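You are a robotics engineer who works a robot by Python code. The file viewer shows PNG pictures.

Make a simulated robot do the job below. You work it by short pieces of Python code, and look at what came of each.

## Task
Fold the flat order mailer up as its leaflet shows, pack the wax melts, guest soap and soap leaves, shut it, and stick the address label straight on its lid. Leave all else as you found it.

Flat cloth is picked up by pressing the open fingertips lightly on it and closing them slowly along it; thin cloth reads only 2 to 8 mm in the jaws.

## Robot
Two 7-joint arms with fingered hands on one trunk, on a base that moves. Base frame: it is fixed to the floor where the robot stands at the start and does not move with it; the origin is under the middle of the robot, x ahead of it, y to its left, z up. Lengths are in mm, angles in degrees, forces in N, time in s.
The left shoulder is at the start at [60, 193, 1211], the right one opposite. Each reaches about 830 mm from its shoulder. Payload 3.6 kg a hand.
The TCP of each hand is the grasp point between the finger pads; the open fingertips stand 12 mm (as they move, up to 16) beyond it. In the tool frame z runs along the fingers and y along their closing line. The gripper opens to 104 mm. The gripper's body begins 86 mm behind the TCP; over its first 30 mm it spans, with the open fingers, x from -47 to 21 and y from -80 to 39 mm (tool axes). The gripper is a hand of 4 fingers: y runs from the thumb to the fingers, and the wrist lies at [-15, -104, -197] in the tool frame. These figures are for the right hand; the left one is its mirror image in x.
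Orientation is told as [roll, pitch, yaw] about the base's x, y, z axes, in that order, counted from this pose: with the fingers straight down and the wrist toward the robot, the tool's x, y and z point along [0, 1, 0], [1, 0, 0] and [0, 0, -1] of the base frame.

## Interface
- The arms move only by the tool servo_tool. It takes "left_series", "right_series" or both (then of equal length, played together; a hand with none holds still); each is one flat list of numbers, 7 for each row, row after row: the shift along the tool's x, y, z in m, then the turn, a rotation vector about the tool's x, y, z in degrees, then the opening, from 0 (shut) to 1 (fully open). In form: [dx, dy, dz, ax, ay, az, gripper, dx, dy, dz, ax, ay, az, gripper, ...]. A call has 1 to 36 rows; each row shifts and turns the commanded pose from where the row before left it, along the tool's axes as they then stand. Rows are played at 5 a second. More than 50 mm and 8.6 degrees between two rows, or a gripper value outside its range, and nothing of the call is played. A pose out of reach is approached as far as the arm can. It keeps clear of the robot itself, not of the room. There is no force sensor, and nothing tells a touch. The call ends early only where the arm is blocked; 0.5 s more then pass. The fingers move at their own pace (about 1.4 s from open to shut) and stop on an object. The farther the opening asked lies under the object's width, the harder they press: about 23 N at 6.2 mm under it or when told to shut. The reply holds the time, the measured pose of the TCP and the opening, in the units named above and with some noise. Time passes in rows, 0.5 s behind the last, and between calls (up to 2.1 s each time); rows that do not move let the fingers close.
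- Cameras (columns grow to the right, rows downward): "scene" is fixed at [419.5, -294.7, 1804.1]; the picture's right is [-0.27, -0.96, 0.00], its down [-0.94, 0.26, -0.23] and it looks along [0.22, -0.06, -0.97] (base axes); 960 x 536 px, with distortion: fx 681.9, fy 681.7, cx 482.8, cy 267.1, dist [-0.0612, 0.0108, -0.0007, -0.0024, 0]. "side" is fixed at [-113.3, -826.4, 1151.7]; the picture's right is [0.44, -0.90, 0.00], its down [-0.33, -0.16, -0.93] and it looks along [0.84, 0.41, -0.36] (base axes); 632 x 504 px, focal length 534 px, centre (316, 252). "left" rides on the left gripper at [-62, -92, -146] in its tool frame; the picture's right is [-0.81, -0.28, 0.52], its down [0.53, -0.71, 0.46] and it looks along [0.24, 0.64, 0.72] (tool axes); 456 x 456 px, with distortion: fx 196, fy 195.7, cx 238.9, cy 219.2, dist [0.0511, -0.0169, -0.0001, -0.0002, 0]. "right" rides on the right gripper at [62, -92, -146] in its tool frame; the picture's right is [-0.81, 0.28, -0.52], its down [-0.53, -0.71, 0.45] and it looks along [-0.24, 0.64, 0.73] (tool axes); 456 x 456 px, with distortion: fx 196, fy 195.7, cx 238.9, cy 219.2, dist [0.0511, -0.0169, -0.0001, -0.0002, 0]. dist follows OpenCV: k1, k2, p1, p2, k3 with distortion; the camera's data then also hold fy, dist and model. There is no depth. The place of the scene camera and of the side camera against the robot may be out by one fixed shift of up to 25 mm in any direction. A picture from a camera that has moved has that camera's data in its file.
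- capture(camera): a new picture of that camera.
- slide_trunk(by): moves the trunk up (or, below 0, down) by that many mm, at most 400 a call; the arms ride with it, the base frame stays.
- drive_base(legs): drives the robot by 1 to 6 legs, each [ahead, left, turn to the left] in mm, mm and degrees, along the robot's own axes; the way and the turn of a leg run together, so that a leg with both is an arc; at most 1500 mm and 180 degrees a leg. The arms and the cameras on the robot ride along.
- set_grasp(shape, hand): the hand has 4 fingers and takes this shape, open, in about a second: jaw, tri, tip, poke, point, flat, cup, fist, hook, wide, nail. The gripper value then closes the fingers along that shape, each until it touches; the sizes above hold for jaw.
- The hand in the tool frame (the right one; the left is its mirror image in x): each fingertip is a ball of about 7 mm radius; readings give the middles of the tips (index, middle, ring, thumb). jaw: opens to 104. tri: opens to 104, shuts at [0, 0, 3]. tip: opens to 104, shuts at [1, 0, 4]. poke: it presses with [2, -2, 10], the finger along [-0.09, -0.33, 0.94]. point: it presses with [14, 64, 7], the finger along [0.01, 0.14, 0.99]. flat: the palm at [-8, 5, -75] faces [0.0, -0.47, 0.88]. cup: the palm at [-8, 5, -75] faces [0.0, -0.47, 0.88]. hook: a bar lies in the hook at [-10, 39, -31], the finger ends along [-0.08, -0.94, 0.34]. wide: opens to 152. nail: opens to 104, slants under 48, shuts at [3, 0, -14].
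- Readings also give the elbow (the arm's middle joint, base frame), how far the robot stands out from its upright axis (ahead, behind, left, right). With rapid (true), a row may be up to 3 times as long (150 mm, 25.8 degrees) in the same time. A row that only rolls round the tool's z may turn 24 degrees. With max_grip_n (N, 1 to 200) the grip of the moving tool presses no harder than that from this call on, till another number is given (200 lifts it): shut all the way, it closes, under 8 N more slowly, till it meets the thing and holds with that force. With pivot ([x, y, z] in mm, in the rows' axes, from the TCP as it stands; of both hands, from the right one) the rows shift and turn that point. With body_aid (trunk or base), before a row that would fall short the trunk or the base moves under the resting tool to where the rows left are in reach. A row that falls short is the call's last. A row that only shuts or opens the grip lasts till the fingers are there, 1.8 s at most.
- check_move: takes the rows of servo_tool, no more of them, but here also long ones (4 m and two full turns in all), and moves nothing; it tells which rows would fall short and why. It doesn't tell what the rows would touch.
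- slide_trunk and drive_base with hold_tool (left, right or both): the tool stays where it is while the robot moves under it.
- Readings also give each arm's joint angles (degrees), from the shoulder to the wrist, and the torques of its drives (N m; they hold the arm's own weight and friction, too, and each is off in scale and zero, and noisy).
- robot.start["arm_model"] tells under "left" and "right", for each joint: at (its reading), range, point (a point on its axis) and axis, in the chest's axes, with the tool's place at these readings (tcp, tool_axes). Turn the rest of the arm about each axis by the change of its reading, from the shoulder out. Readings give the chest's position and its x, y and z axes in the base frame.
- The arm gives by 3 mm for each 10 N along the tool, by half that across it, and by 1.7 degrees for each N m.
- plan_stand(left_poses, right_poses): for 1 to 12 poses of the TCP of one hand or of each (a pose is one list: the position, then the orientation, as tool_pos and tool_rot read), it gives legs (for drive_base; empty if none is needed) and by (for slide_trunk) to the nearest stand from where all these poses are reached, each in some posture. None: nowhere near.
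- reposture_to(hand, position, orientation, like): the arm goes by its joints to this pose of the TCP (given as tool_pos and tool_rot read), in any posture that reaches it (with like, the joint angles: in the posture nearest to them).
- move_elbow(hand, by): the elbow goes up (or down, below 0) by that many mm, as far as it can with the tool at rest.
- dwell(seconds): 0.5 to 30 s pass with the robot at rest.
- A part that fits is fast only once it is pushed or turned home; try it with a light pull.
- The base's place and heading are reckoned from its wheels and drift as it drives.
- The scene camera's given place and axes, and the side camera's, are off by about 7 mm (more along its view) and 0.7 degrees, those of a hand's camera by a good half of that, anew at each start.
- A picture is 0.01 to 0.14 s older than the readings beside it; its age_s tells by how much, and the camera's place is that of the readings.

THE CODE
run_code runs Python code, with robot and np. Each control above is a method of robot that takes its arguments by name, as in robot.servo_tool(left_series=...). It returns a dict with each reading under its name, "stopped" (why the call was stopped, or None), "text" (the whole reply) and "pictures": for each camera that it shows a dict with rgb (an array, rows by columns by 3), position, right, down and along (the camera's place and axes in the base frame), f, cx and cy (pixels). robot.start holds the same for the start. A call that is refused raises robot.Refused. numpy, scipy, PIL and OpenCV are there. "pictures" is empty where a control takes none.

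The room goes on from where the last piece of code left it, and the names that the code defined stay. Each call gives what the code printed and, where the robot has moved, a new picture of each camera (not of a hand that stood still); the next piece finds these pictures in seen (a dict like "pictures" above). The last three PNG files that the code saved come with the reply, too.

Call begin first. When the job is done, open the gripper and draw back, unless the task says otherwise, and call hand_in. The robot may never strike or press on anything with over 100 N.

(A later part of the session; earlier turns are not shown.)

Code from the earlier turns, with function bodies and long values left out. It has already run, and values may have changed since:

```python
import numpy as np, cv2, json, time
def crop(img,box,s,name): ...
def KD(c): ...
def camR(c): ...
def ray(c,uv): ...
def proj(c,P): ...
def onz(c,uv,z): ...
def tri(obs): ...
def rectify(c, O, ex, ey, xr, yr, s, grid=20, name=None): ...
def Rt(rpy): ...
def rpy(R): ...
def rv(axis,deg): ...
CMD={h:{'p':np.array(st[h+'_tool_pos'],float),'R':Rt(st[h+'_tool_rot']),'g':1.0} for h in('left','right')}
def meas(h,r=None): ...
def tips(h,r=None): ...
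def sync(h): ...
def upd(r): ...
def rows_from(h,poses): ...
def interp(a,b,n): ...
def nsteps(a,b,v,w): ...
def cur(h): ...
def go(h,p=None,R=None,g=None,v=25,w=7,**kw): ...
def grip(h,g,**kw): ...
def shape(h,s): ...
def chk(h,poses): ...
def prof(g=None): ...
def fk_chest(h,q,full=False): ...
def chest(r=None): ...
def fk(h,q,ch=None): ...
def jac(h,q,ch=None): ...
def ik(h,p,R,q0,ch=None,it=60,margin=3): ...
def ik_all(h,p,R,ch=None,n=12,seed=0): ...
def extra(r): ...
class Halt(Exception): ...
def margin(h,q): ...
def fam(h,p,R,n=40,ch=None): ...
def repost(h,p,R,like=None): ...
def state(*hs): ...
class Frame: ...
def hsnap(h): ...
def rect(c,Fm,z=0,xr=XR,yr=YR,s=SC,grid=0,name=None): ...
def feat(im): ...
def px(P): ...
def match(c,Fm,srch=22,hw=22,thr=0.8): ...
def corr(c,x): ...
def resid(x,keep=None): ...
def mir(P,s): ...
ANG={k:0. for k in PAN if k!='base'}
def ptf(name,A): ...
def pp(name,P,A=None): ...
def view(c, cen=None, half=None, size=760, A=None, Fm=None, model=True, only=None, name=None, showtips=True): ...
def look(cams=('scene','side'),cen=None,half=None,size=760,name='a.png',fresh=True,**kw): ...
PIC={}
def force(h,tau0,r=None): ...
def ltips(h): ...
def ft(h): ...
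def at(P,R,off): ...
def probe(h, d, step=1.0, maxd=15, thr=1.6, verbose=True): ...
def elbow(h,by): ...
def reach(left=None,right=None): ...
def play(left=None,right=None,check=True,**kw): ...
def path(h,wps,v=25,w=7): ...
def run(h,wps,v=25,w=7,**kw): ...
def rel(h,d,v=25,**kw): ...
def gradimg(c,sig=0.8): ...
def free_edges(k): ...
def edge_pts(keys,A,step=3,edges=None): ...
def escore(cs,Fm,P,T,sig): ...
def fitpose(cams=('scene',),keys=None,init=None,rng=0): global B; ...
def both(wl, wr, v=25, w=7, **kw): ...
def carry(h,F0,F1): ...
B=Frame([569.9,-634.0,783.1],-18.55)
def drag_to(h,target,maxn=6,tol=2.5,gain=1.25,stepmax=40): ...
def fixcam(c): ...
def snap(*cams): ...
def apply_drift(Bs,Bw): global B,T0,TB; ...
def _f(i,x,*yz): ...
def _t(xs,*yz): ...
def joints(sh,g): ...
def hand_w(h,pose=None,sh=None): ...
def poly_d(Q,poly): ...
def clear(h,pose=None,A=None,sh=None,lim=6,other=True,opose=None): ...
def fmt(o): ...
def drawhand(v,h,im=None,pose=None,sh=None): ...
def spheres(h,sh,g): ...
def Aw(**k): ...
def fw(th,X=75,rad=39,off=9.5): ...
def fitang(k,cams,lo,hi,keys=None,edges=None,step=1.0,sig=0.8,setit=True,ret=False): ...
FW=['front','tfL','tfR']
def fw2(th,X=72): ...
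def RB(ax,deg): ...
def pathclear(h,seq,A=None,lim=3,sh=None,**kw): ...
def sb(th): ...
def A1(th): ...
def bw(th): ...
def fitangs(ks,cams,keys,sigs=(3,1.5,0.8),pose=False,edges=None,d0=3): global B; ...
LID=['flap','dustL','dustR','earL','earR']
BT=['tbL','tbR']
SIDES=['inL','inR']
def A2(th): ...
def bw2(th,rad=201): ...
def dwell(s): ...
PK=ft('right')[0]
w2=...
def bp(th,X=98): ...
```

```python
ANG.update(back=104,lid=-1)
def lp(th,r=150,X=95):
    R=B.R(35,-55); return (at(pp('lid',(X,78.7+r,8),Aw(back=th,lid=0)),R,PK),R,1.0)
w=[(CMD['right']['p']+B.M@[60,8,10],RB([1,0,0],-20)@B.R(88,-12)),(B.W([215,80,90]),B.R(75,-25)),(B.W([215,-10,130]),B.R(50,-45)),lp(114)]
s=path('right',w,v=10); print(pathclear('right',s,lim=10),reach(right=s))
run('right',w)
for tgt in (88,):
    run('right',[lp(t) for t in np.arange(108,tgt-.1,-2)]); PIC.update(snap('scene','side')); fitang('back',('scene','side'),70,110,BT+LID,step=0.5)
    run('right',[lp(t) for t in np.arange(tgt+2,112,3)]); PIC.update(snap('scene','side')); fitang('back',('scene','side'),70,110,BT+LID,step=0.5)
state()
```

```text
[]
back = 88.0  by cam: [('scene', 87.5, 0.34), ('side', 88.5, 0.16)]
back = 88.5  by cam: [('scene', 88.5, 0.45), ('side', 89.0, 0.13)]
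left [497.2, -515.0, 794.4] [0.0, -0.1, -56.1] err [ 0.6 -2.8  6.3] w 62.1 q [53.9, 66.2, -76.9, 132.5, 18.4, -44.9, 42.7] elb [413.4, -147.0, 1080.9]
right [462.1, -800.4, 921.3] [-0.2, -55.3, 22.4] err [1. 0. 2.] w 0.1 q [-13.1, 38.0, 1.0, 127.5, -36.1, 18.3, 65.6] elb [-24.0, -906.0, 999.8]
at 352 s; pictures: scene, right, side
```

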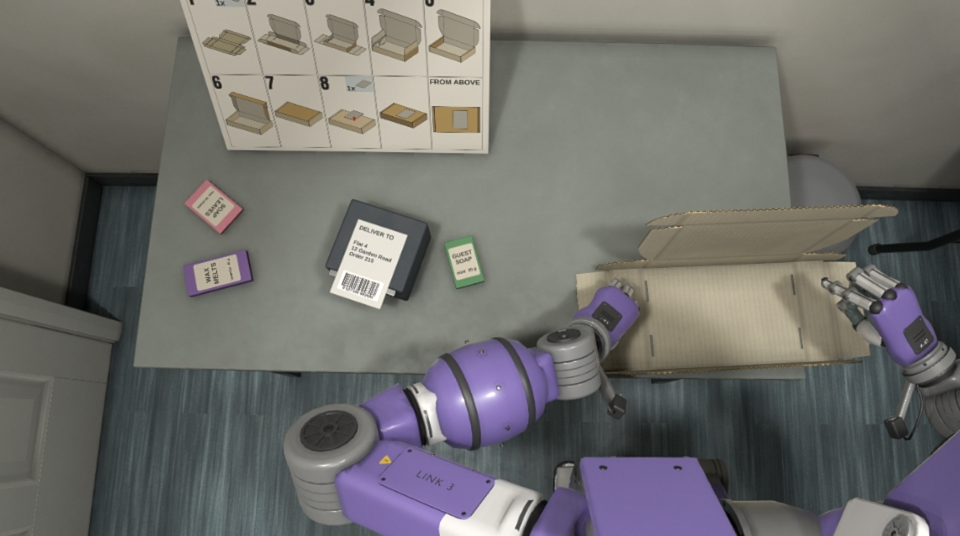

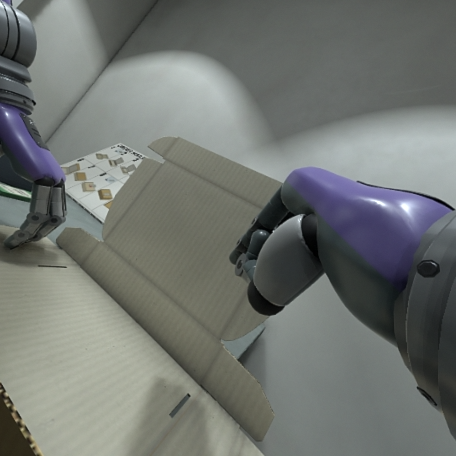

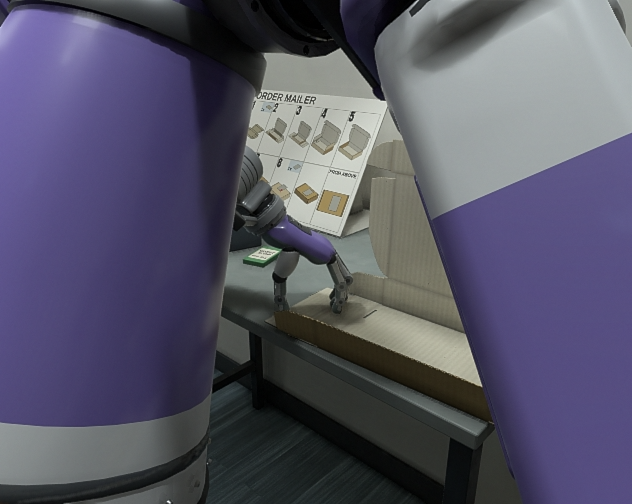

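```python
ANG.update(back=88.5,lid=-0.5)
def fp(th,X=30):
    R=B.R(25,np.interp(th,[70,140],[-45,-25])); return (at(pp('front',(X,-78.7-np.interp(th,[100,145],[38,35]),-9),Aw(front=th)),R,PK),R,1.0)
w=[(B.W([110,-60,85]),B.R(35,-55)),(fp(60)[0]+[0,0,40],fp(60)[1]),fp(60)]
s=path('right',w,v=10); print(pathclear('right',s,lim=6),reach(right=path('right',w+[fp(t) for t in range(70,146,5)])))
for t in(80,110,140): print(t,fmt(clear('right',fp(t),Aw(front=t-4))),'|',fmt({k:v for k,v in clear('left',None,Aw(front=t-4),other=False).items() if k[0] in FW}))
run('right',w); run('right',[fp(t) for t in np.arange(70,144.1,4)]); state('right')
PIC.update(snap('scene','side','left','right')); fitpose(('scene','left'),SIDES+BT); fitang('front',('scene','left','right'),110,150,FW)
run('right',[fp(t) for t in np.arange(138,60,-6)])
PIC.update(snap('scene','side','left','right')); fitpose(('scene','left'),SIDES+BT); fitang('front',('scene','left','right','side'),70,110,FW)
look(('scene','side','left','right'),[0,-20,40],200,fresh=False,name='a.png')
```

```text
[]
80 front/index.tip:0.0, front/index.2:0.6 | 
110 front/index.tip:-0.4, front/index.2:2.4 | 
140 front/index.tip:-0.9, front/index.2:3.6 | 
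right [403.8, -718.1, 816.6] [-0.2, -25.5, 11.9] err [0.7 1.6 2.9] w 0.1 q [-7.0, 45.2, -34.1, 137.1, -30.4, -32.6, 49.6] elb [0.6, -933.8, 1001.2]
pose shift [-0.9  1.4] turn 0.49 score 0.79 Frame([471.1, -699.4, 783.1],-12.41) in T0 [ 93.2 -59.    0. ]
front = 133.0  by cam: [('scene', 133.0, 0.48), ('left', 132.0, 0.24), ('right', 131.0, 0.3)]
pose shift [-0.2  0.2] turn -0.11 score 0.78 Frame([471.3, -699.3, 783.1],-12.52) in T0 [ 93.  -58.9   0. ]
front = 93.0  by cam: [('scene', 88.0, 0.36), ('left', 93.0, 0.27), ('right', 81.0, 0.22), ('side', 92.0, 0.37)]
at 361 s; pictures: scene, right, side, a.png
```

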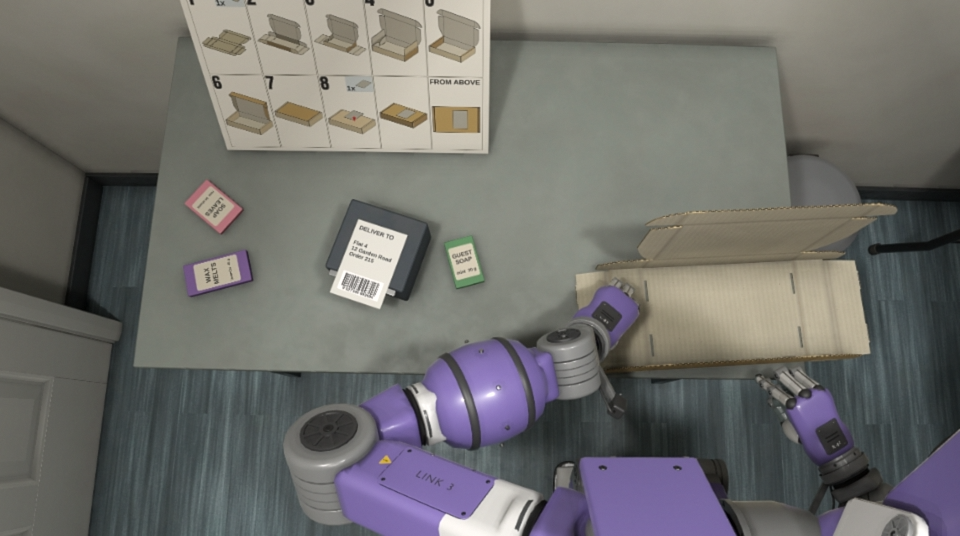

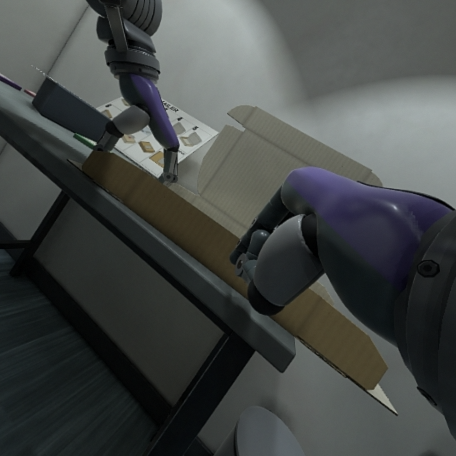

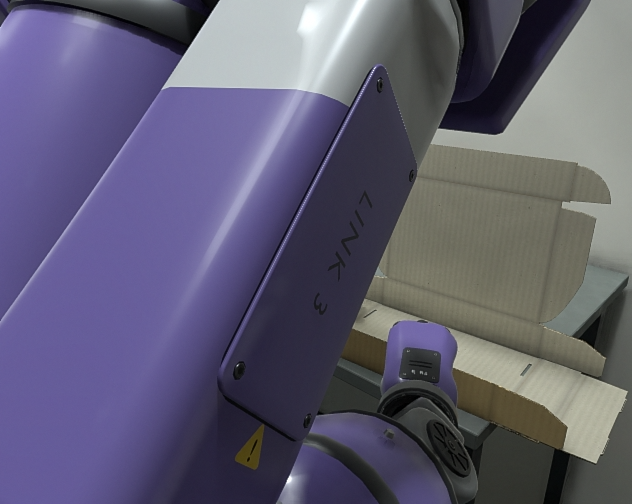

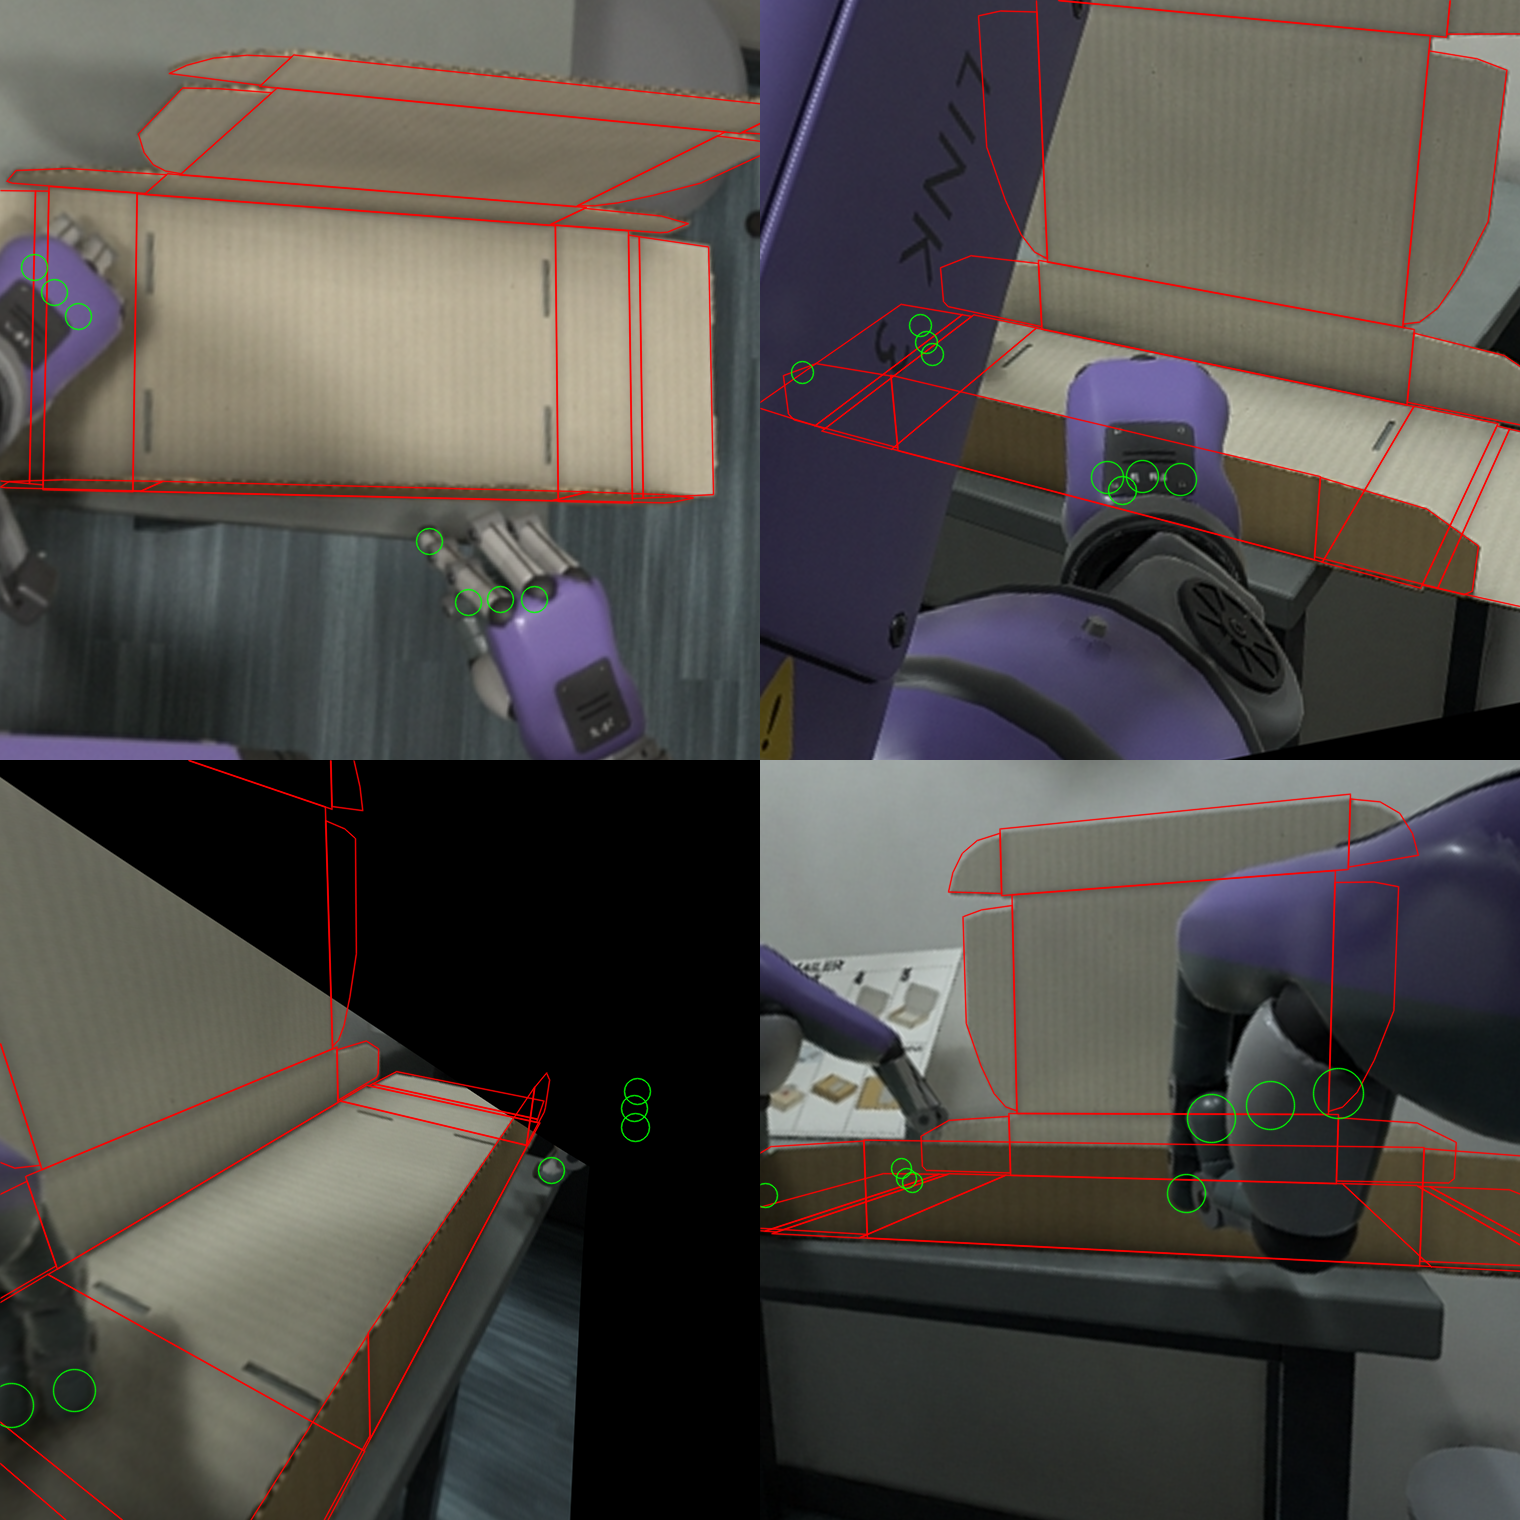

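```python
ANG['front']=92
HAND={1:'right',-1:'left'}; SD={1:'R',-1:'L'}
def tabpose(s,f,th,lev=48,hz=25):
    # s side, f = -1 front / +1 back
    k=('tf' if f<0 else 'tb')+SD[s]; PKs=np.array([s*2.3,2.5,3.6])
    if f<0: R=B.R(s*np.interp(th,[0,60,135],[35,65,100]),-28)
    else: R=B.R(s*np.interp(th,[0,50,135],[100,88,62]),-28)
    return (at(pp(k,(s*(118.5+lev),f*(78.7+hz),-9),Aw(**{k:th})),R,PKs),R,1.0)
for f in(-1,1):
    k=('tf' if f<0 else 'tb')+'R'
    for t in(-10,0,30,60,90,115,135): print(k,t,fmt(clear('right',tabpose(1,f,t),Aw(**{k:max(0,t-2)}),lim=7)))
w=[(B.W([120,-125,40]),B.R(30,-40)),tabpose(1,-1,-15)]
s=path('right',w,v=10); print(pathclear('right',s,lim=6),reach(right=path('right',w+[tabpose(1,-1,t) for t in range(0,136,5)])))
```

```text
tfR -10 
tfR 0 tfR/index.tip:1.1, tfR/index.2:2.1, tfR/index.1:4.2
tfR 30 tfR/index.tip:-0.3, tfR/index.2:0.6, tfR/index.1:2.3
tfR 60 tfR/index.tip:-0.1, tfR/index.2:0.5, tfR/index.1:1.8
tfR 90 tfR/index.tip:-0.0, tfR/index.2:0.3, tfR/index.1:0.9
tfR 115 tfR/index.tip:-0.1, tfR/index.1:0.0, tfR/index.2:-0.0
tfR 135 tfR/index.1:-0.7, tfR/index.2:-0.5, tfR/index.tip:-0.2
tbR -10 tbR/index.1:6.3
tbR 0 tbR/index.1:-1.8, tbR/index.2:-1.1, tbR/index.tip:0.6
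tbR 30 tbR/index.1:-2.1, tbR/index.2:-1.7, tbR/index.tip:-0.6
tbR 60 tbR/index.1:-0.6, tbR/index.2:-0.6, tbR/index.tip:-0.2
tbR 90 tbR/index.tip:-0.1, tbR/index.2:0.1, tbR/index.1:0.7
tbR 115 tbR/index.tip:-0.1, tbR/index.2:0.4, tbR/index.1:1.5
tbR 135 tbR/index.tip:-0.2, tbR/index.2:0.5, tbR/index.1:2.0, lid/ring.0:5.3
 []
at 361 s; pictures: scene, side
```

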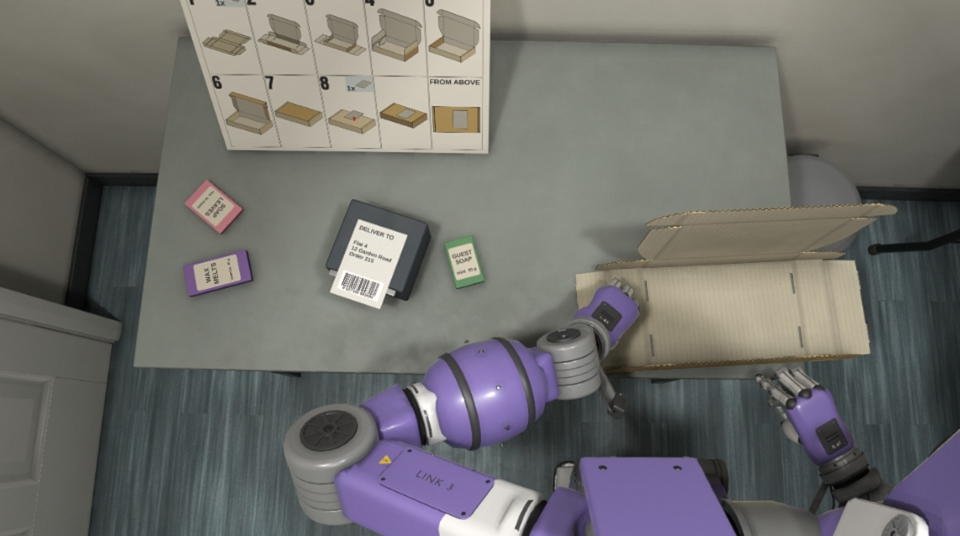

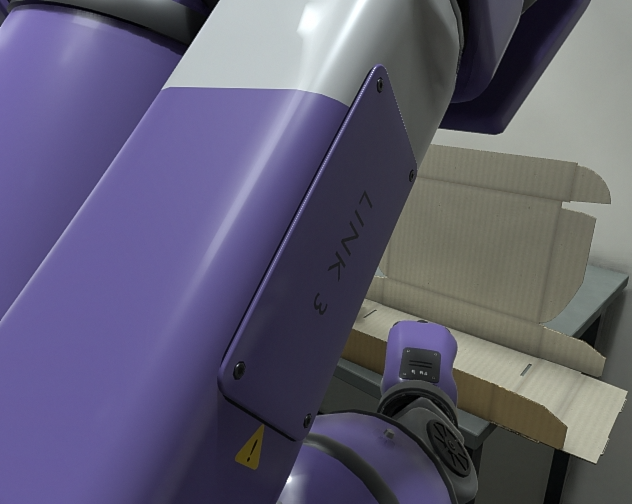

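```python
run('right',w); run('right',[tabpose(1,-1,t) for t in np.arange(-5,70.1,5)])
PIC.update(snap('scene','side','left','right')); ANG['tfR']=66; fitangs(['front','tfR'],('scene','left','right','side'),FW)
run('right',[tabpose(1,-1,t) for t in np.arange(75,130.1,5)]); state('right')
PIC.update(snap('scene','side','left','right')); ANG['tfR']=127; fitangs(['front','tfR'],('scene','left','right','side'),FW)
look(('scene','side','left','right'),[110,-40,20],110,fresh=False,name='a.png')
run('right',[tabpose(1,-1,t) for t in np.arange(122,50,-8)])
PIC.update(snap('scene','side','left','right')); fitang('tfR',('scene','left','right','side'),50,120); fitangs(['front','tfR'],('scene','left','right','side'),FW,sigs=(1.5,.8))
look(('scene','side','left','right'),[110,-40,20],110,fresh=False,name='b.png')
```

```text
{'front': 91.4, 'tfR': 69.3} score 1.36 
right [418.4, -787.0, 811.6] [-0.4, -28.2, 85.2] err [0.3 0.9 2.5] w 0.1 q [35.0, 53.7, -35.9, 97.9, -61.4, 69.3, 84.1] elb [143.9, -1007.4, 1021.2]
{'front': 89.7, 'tfR': 126.3} score 1.35 
tfR = 87.0  by cam: [('scene', 88.0, 0.35), ('left', 92.0, 0.3), ('right', 95.0, 0.62), ('side', 87.0, 0.78)]
{'front': 89.8, 'tfR': 87.4} score 1.53
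at 373 s; pictures: scene, right, side, a.png, b.png
```

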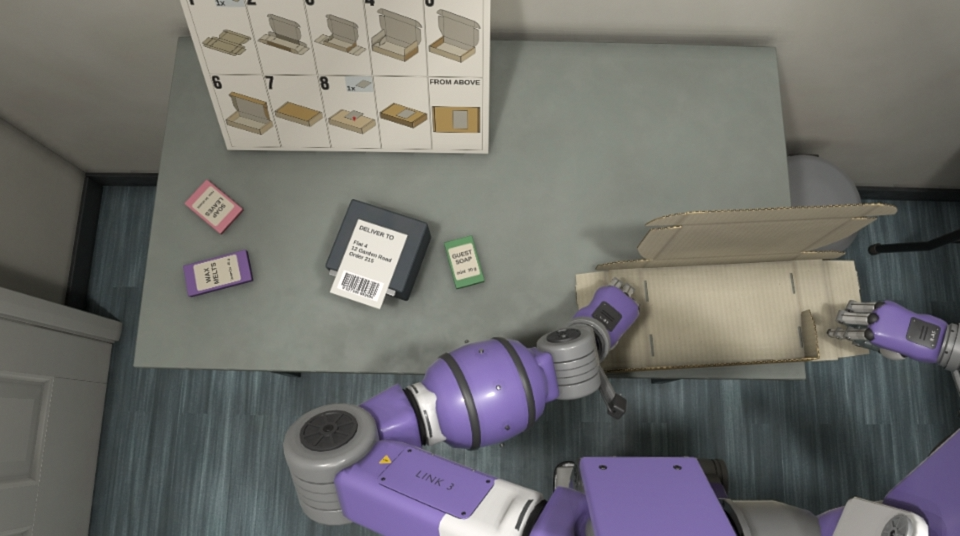

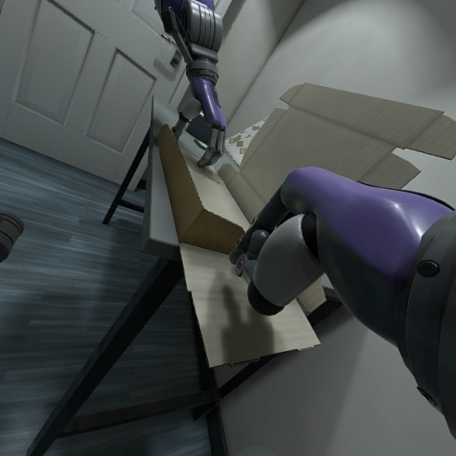

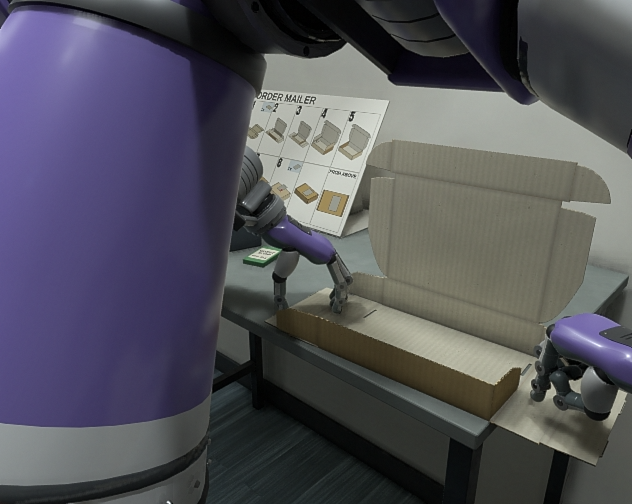

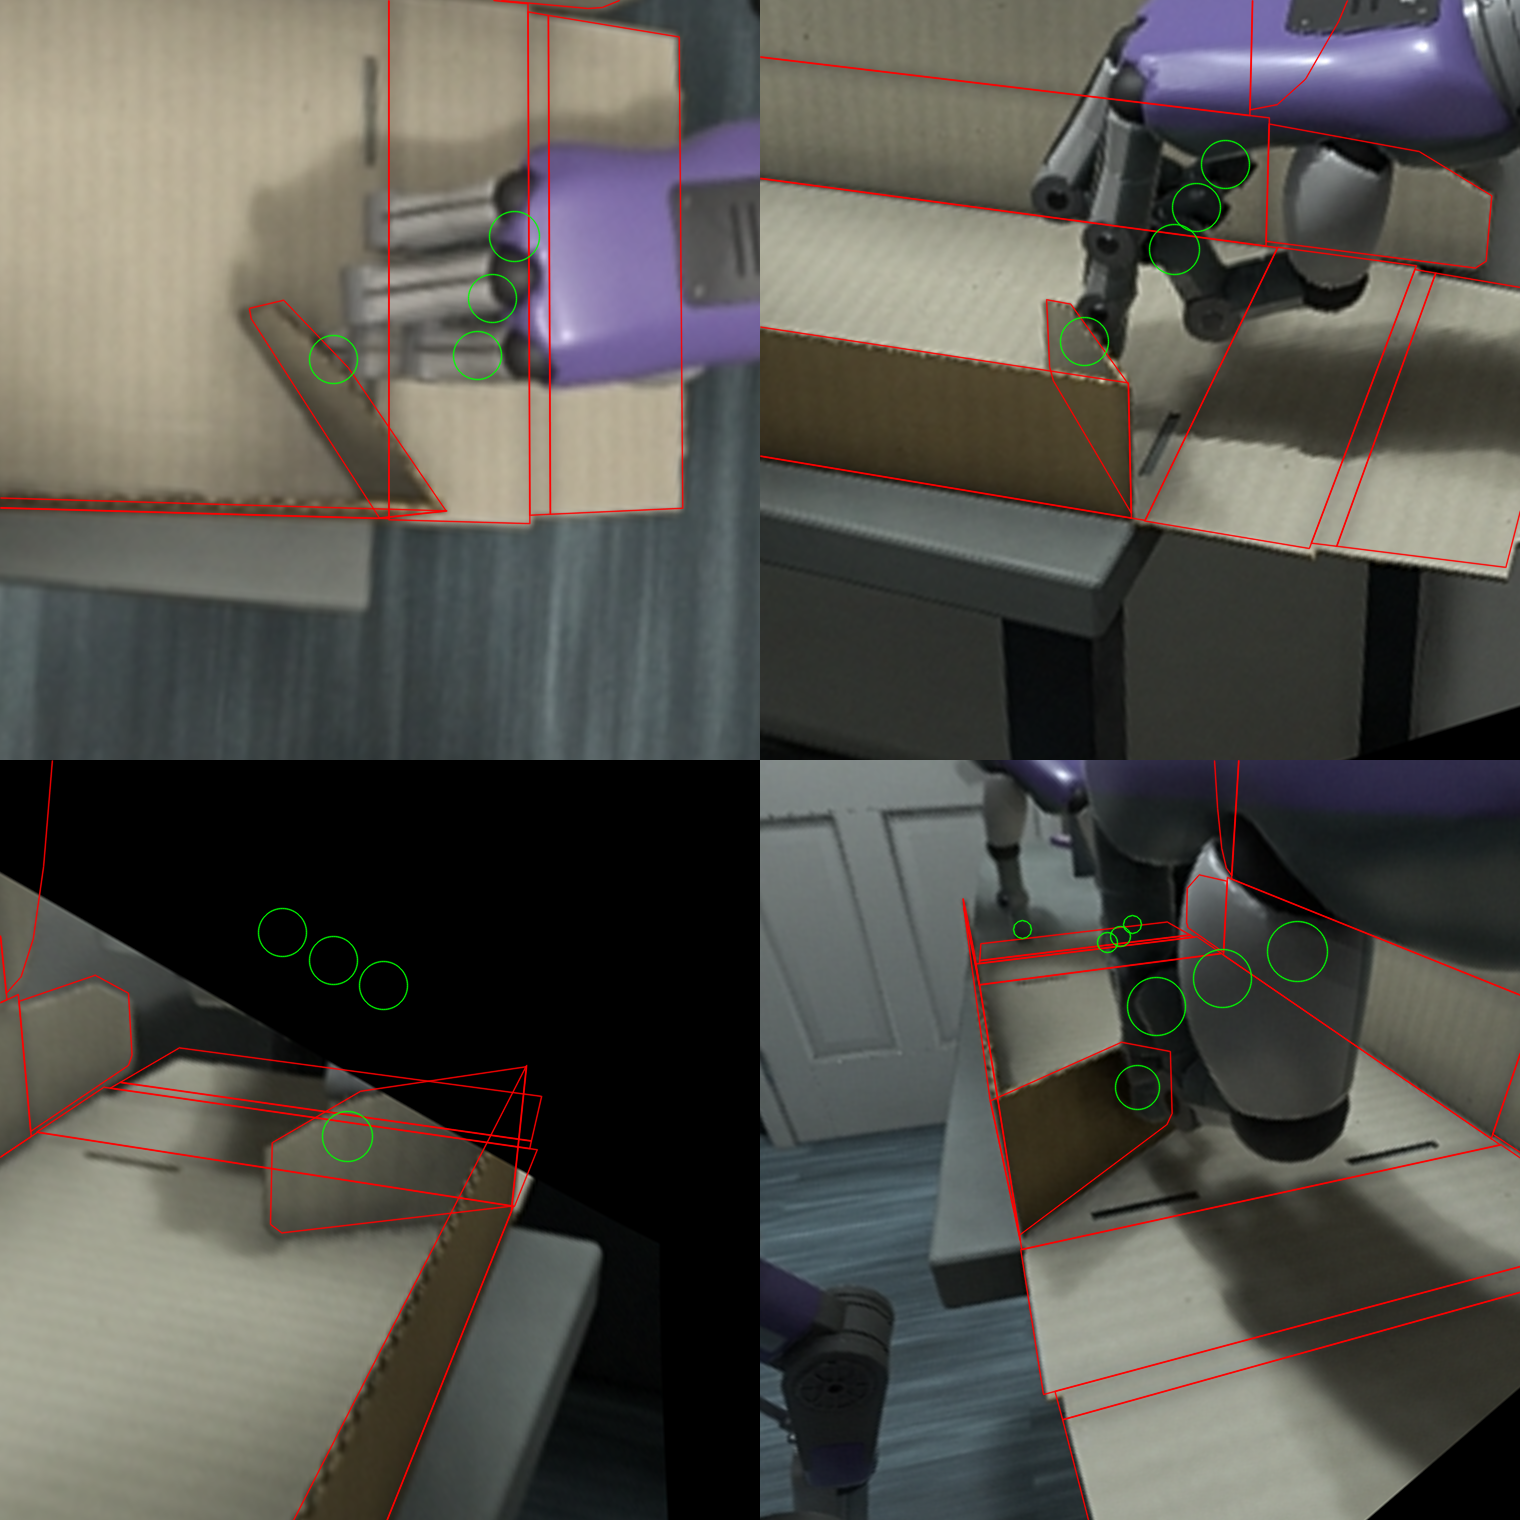

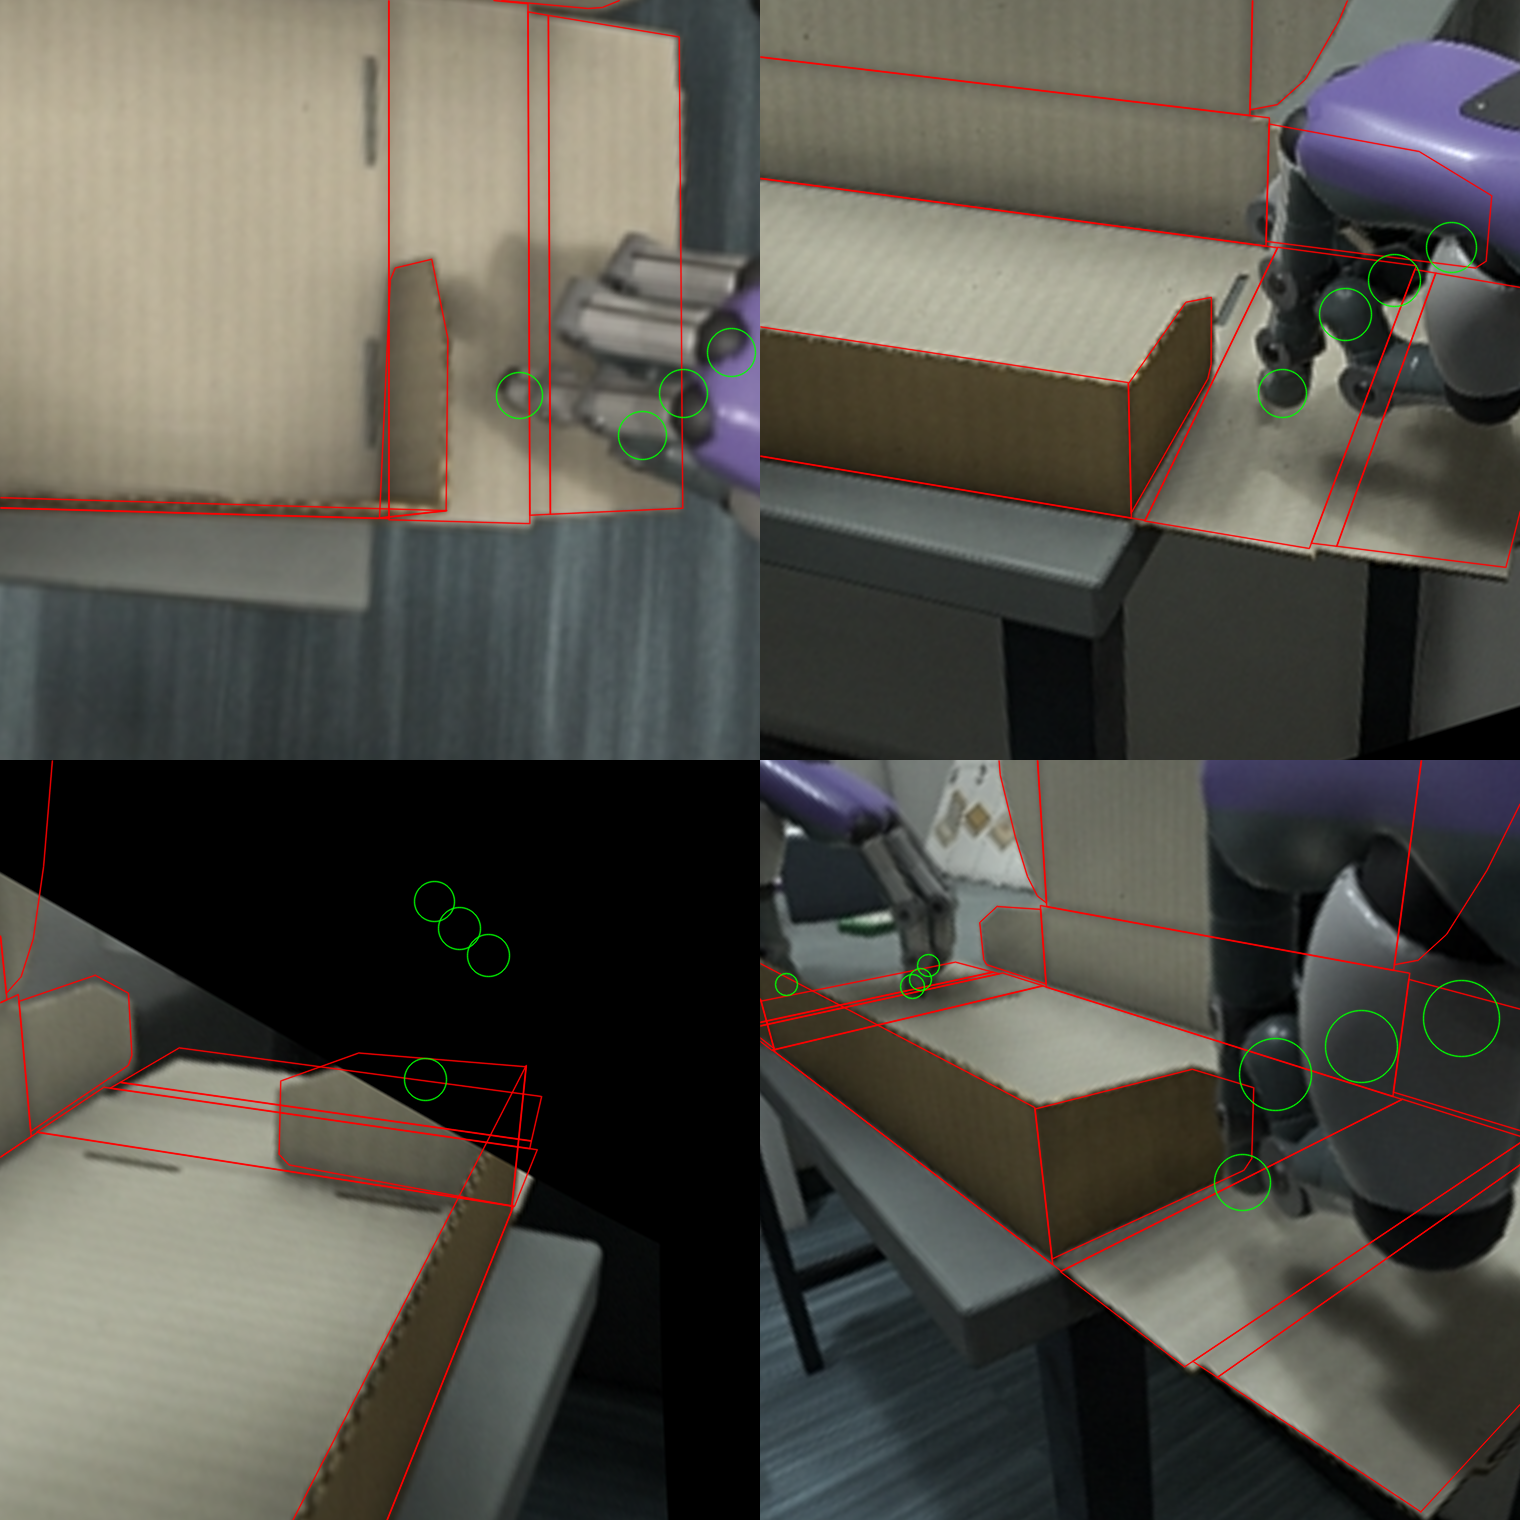

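```python
def tabpose(s,f,th,lev=48,hz=24):
    k=('tf' if f<0 else 'tb')+SD[s]; PKs=np.array([s*2.3,2.5,3.6])
    if f<0: R=B.R(s*np.interp(th,[0,60,135],[35,65,100]),-28)
    else: R=RB([1,0,0],np.interp(th,[0,70,135],[-8,-3,3]))@B.R(s*np.interp(th,[0,50,135],[95,85,62]),-28)
    return (at(pp(k,(s*(118.5+lev),f*(78.7+hz),-9),Aw(**{k:th})),R,PKs),R,1.0)
t0=tabpose(1,1,-12)
w=[(B.W([200,-10,65]),B.R(80,-28)),(B.W([200,70,70]),t0[1]),(t0[0]+B.M@[8,5,40],),t0]
s=path('right',w,v=8); print(pathclear('right',s,lim=6),reach(right=path('right',w+[tabpose(1,1,t) for t in range(0,136,5)])))
for t in(0,30,60,90,115,130): print(t,fmt(clear('right',tabpose(1,1,t),Aw(tbR=max(0,t-2)),lim=7)))
run('right',w); run('right',[tabpose(1,1,t) for t in np.arange(-5,131.1,4)]); state('right')
PIC.update(snap('scene','side','left','right')); ANG['tbR']=127; fitangs(['back','tbR'],('scene','left','right','side'),BT+LID)
look(('scene','side','left','right'),[110,30,20],110,fresh=False,name='a.png')
run('right',[tabpose(1,1,t) for t in np.arange(122,50,-8)])
PIC.update(snap('scene','side','left','right')); fitang('tbR',('scene','left','right','side'),50,120); fitangs(['back','tbR'],('scene','left','right','side'),BT+LID,sigs=(1.5,.8))
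look(('scene','side','left','right'),[110,30,20],110,fresh=False,name='b.png')
```

```text
[]
0 tbR/index.1:0.2, tbR/index.2:0.3, tbR/index.tip:0.4
30 tbR/index.1:-1.0, tbR/index.2:-0.9, tbR/index.tip:-0.7
60 tbR/index.1:-0.4, tbR/index.2:-0.3, tbR/index.tip:-0.3
90 tbR/index.tip:-0.1, tbR/index.2:0.1, tbR/index.1:0.5
115 tbR/index.tip:-0.1, tbR/index.2:0.5, tbR/index.1:1.6
130 tbR/index.tip:-0.2, tbR/index.2:0.7, tbR/index.1:2.3
right [486.6, -802.4, 811.2] [-2.8, -29.2, 51.7] err [0.1 1.  1. ] w 0.1 q [22.3, 54.3, -27.7, 106.3, -66.6, 34.9, 98.7] elb [102.3, -999.2, 1017.1]
{'back': 91.4, 'tbR': 130.0} score 1.00 
tbR = 106.0  by cam: [('scene', 104.0, 0.46), ('left', 108.0, 0.41), ('right', 104.0, 0.47), ('side', 106.0, 0.45)]
{'back': 91.5, 'tbR': 105.9} score 1.15
at 385 s; pictures: scene, right, side, a.png, b.png
```

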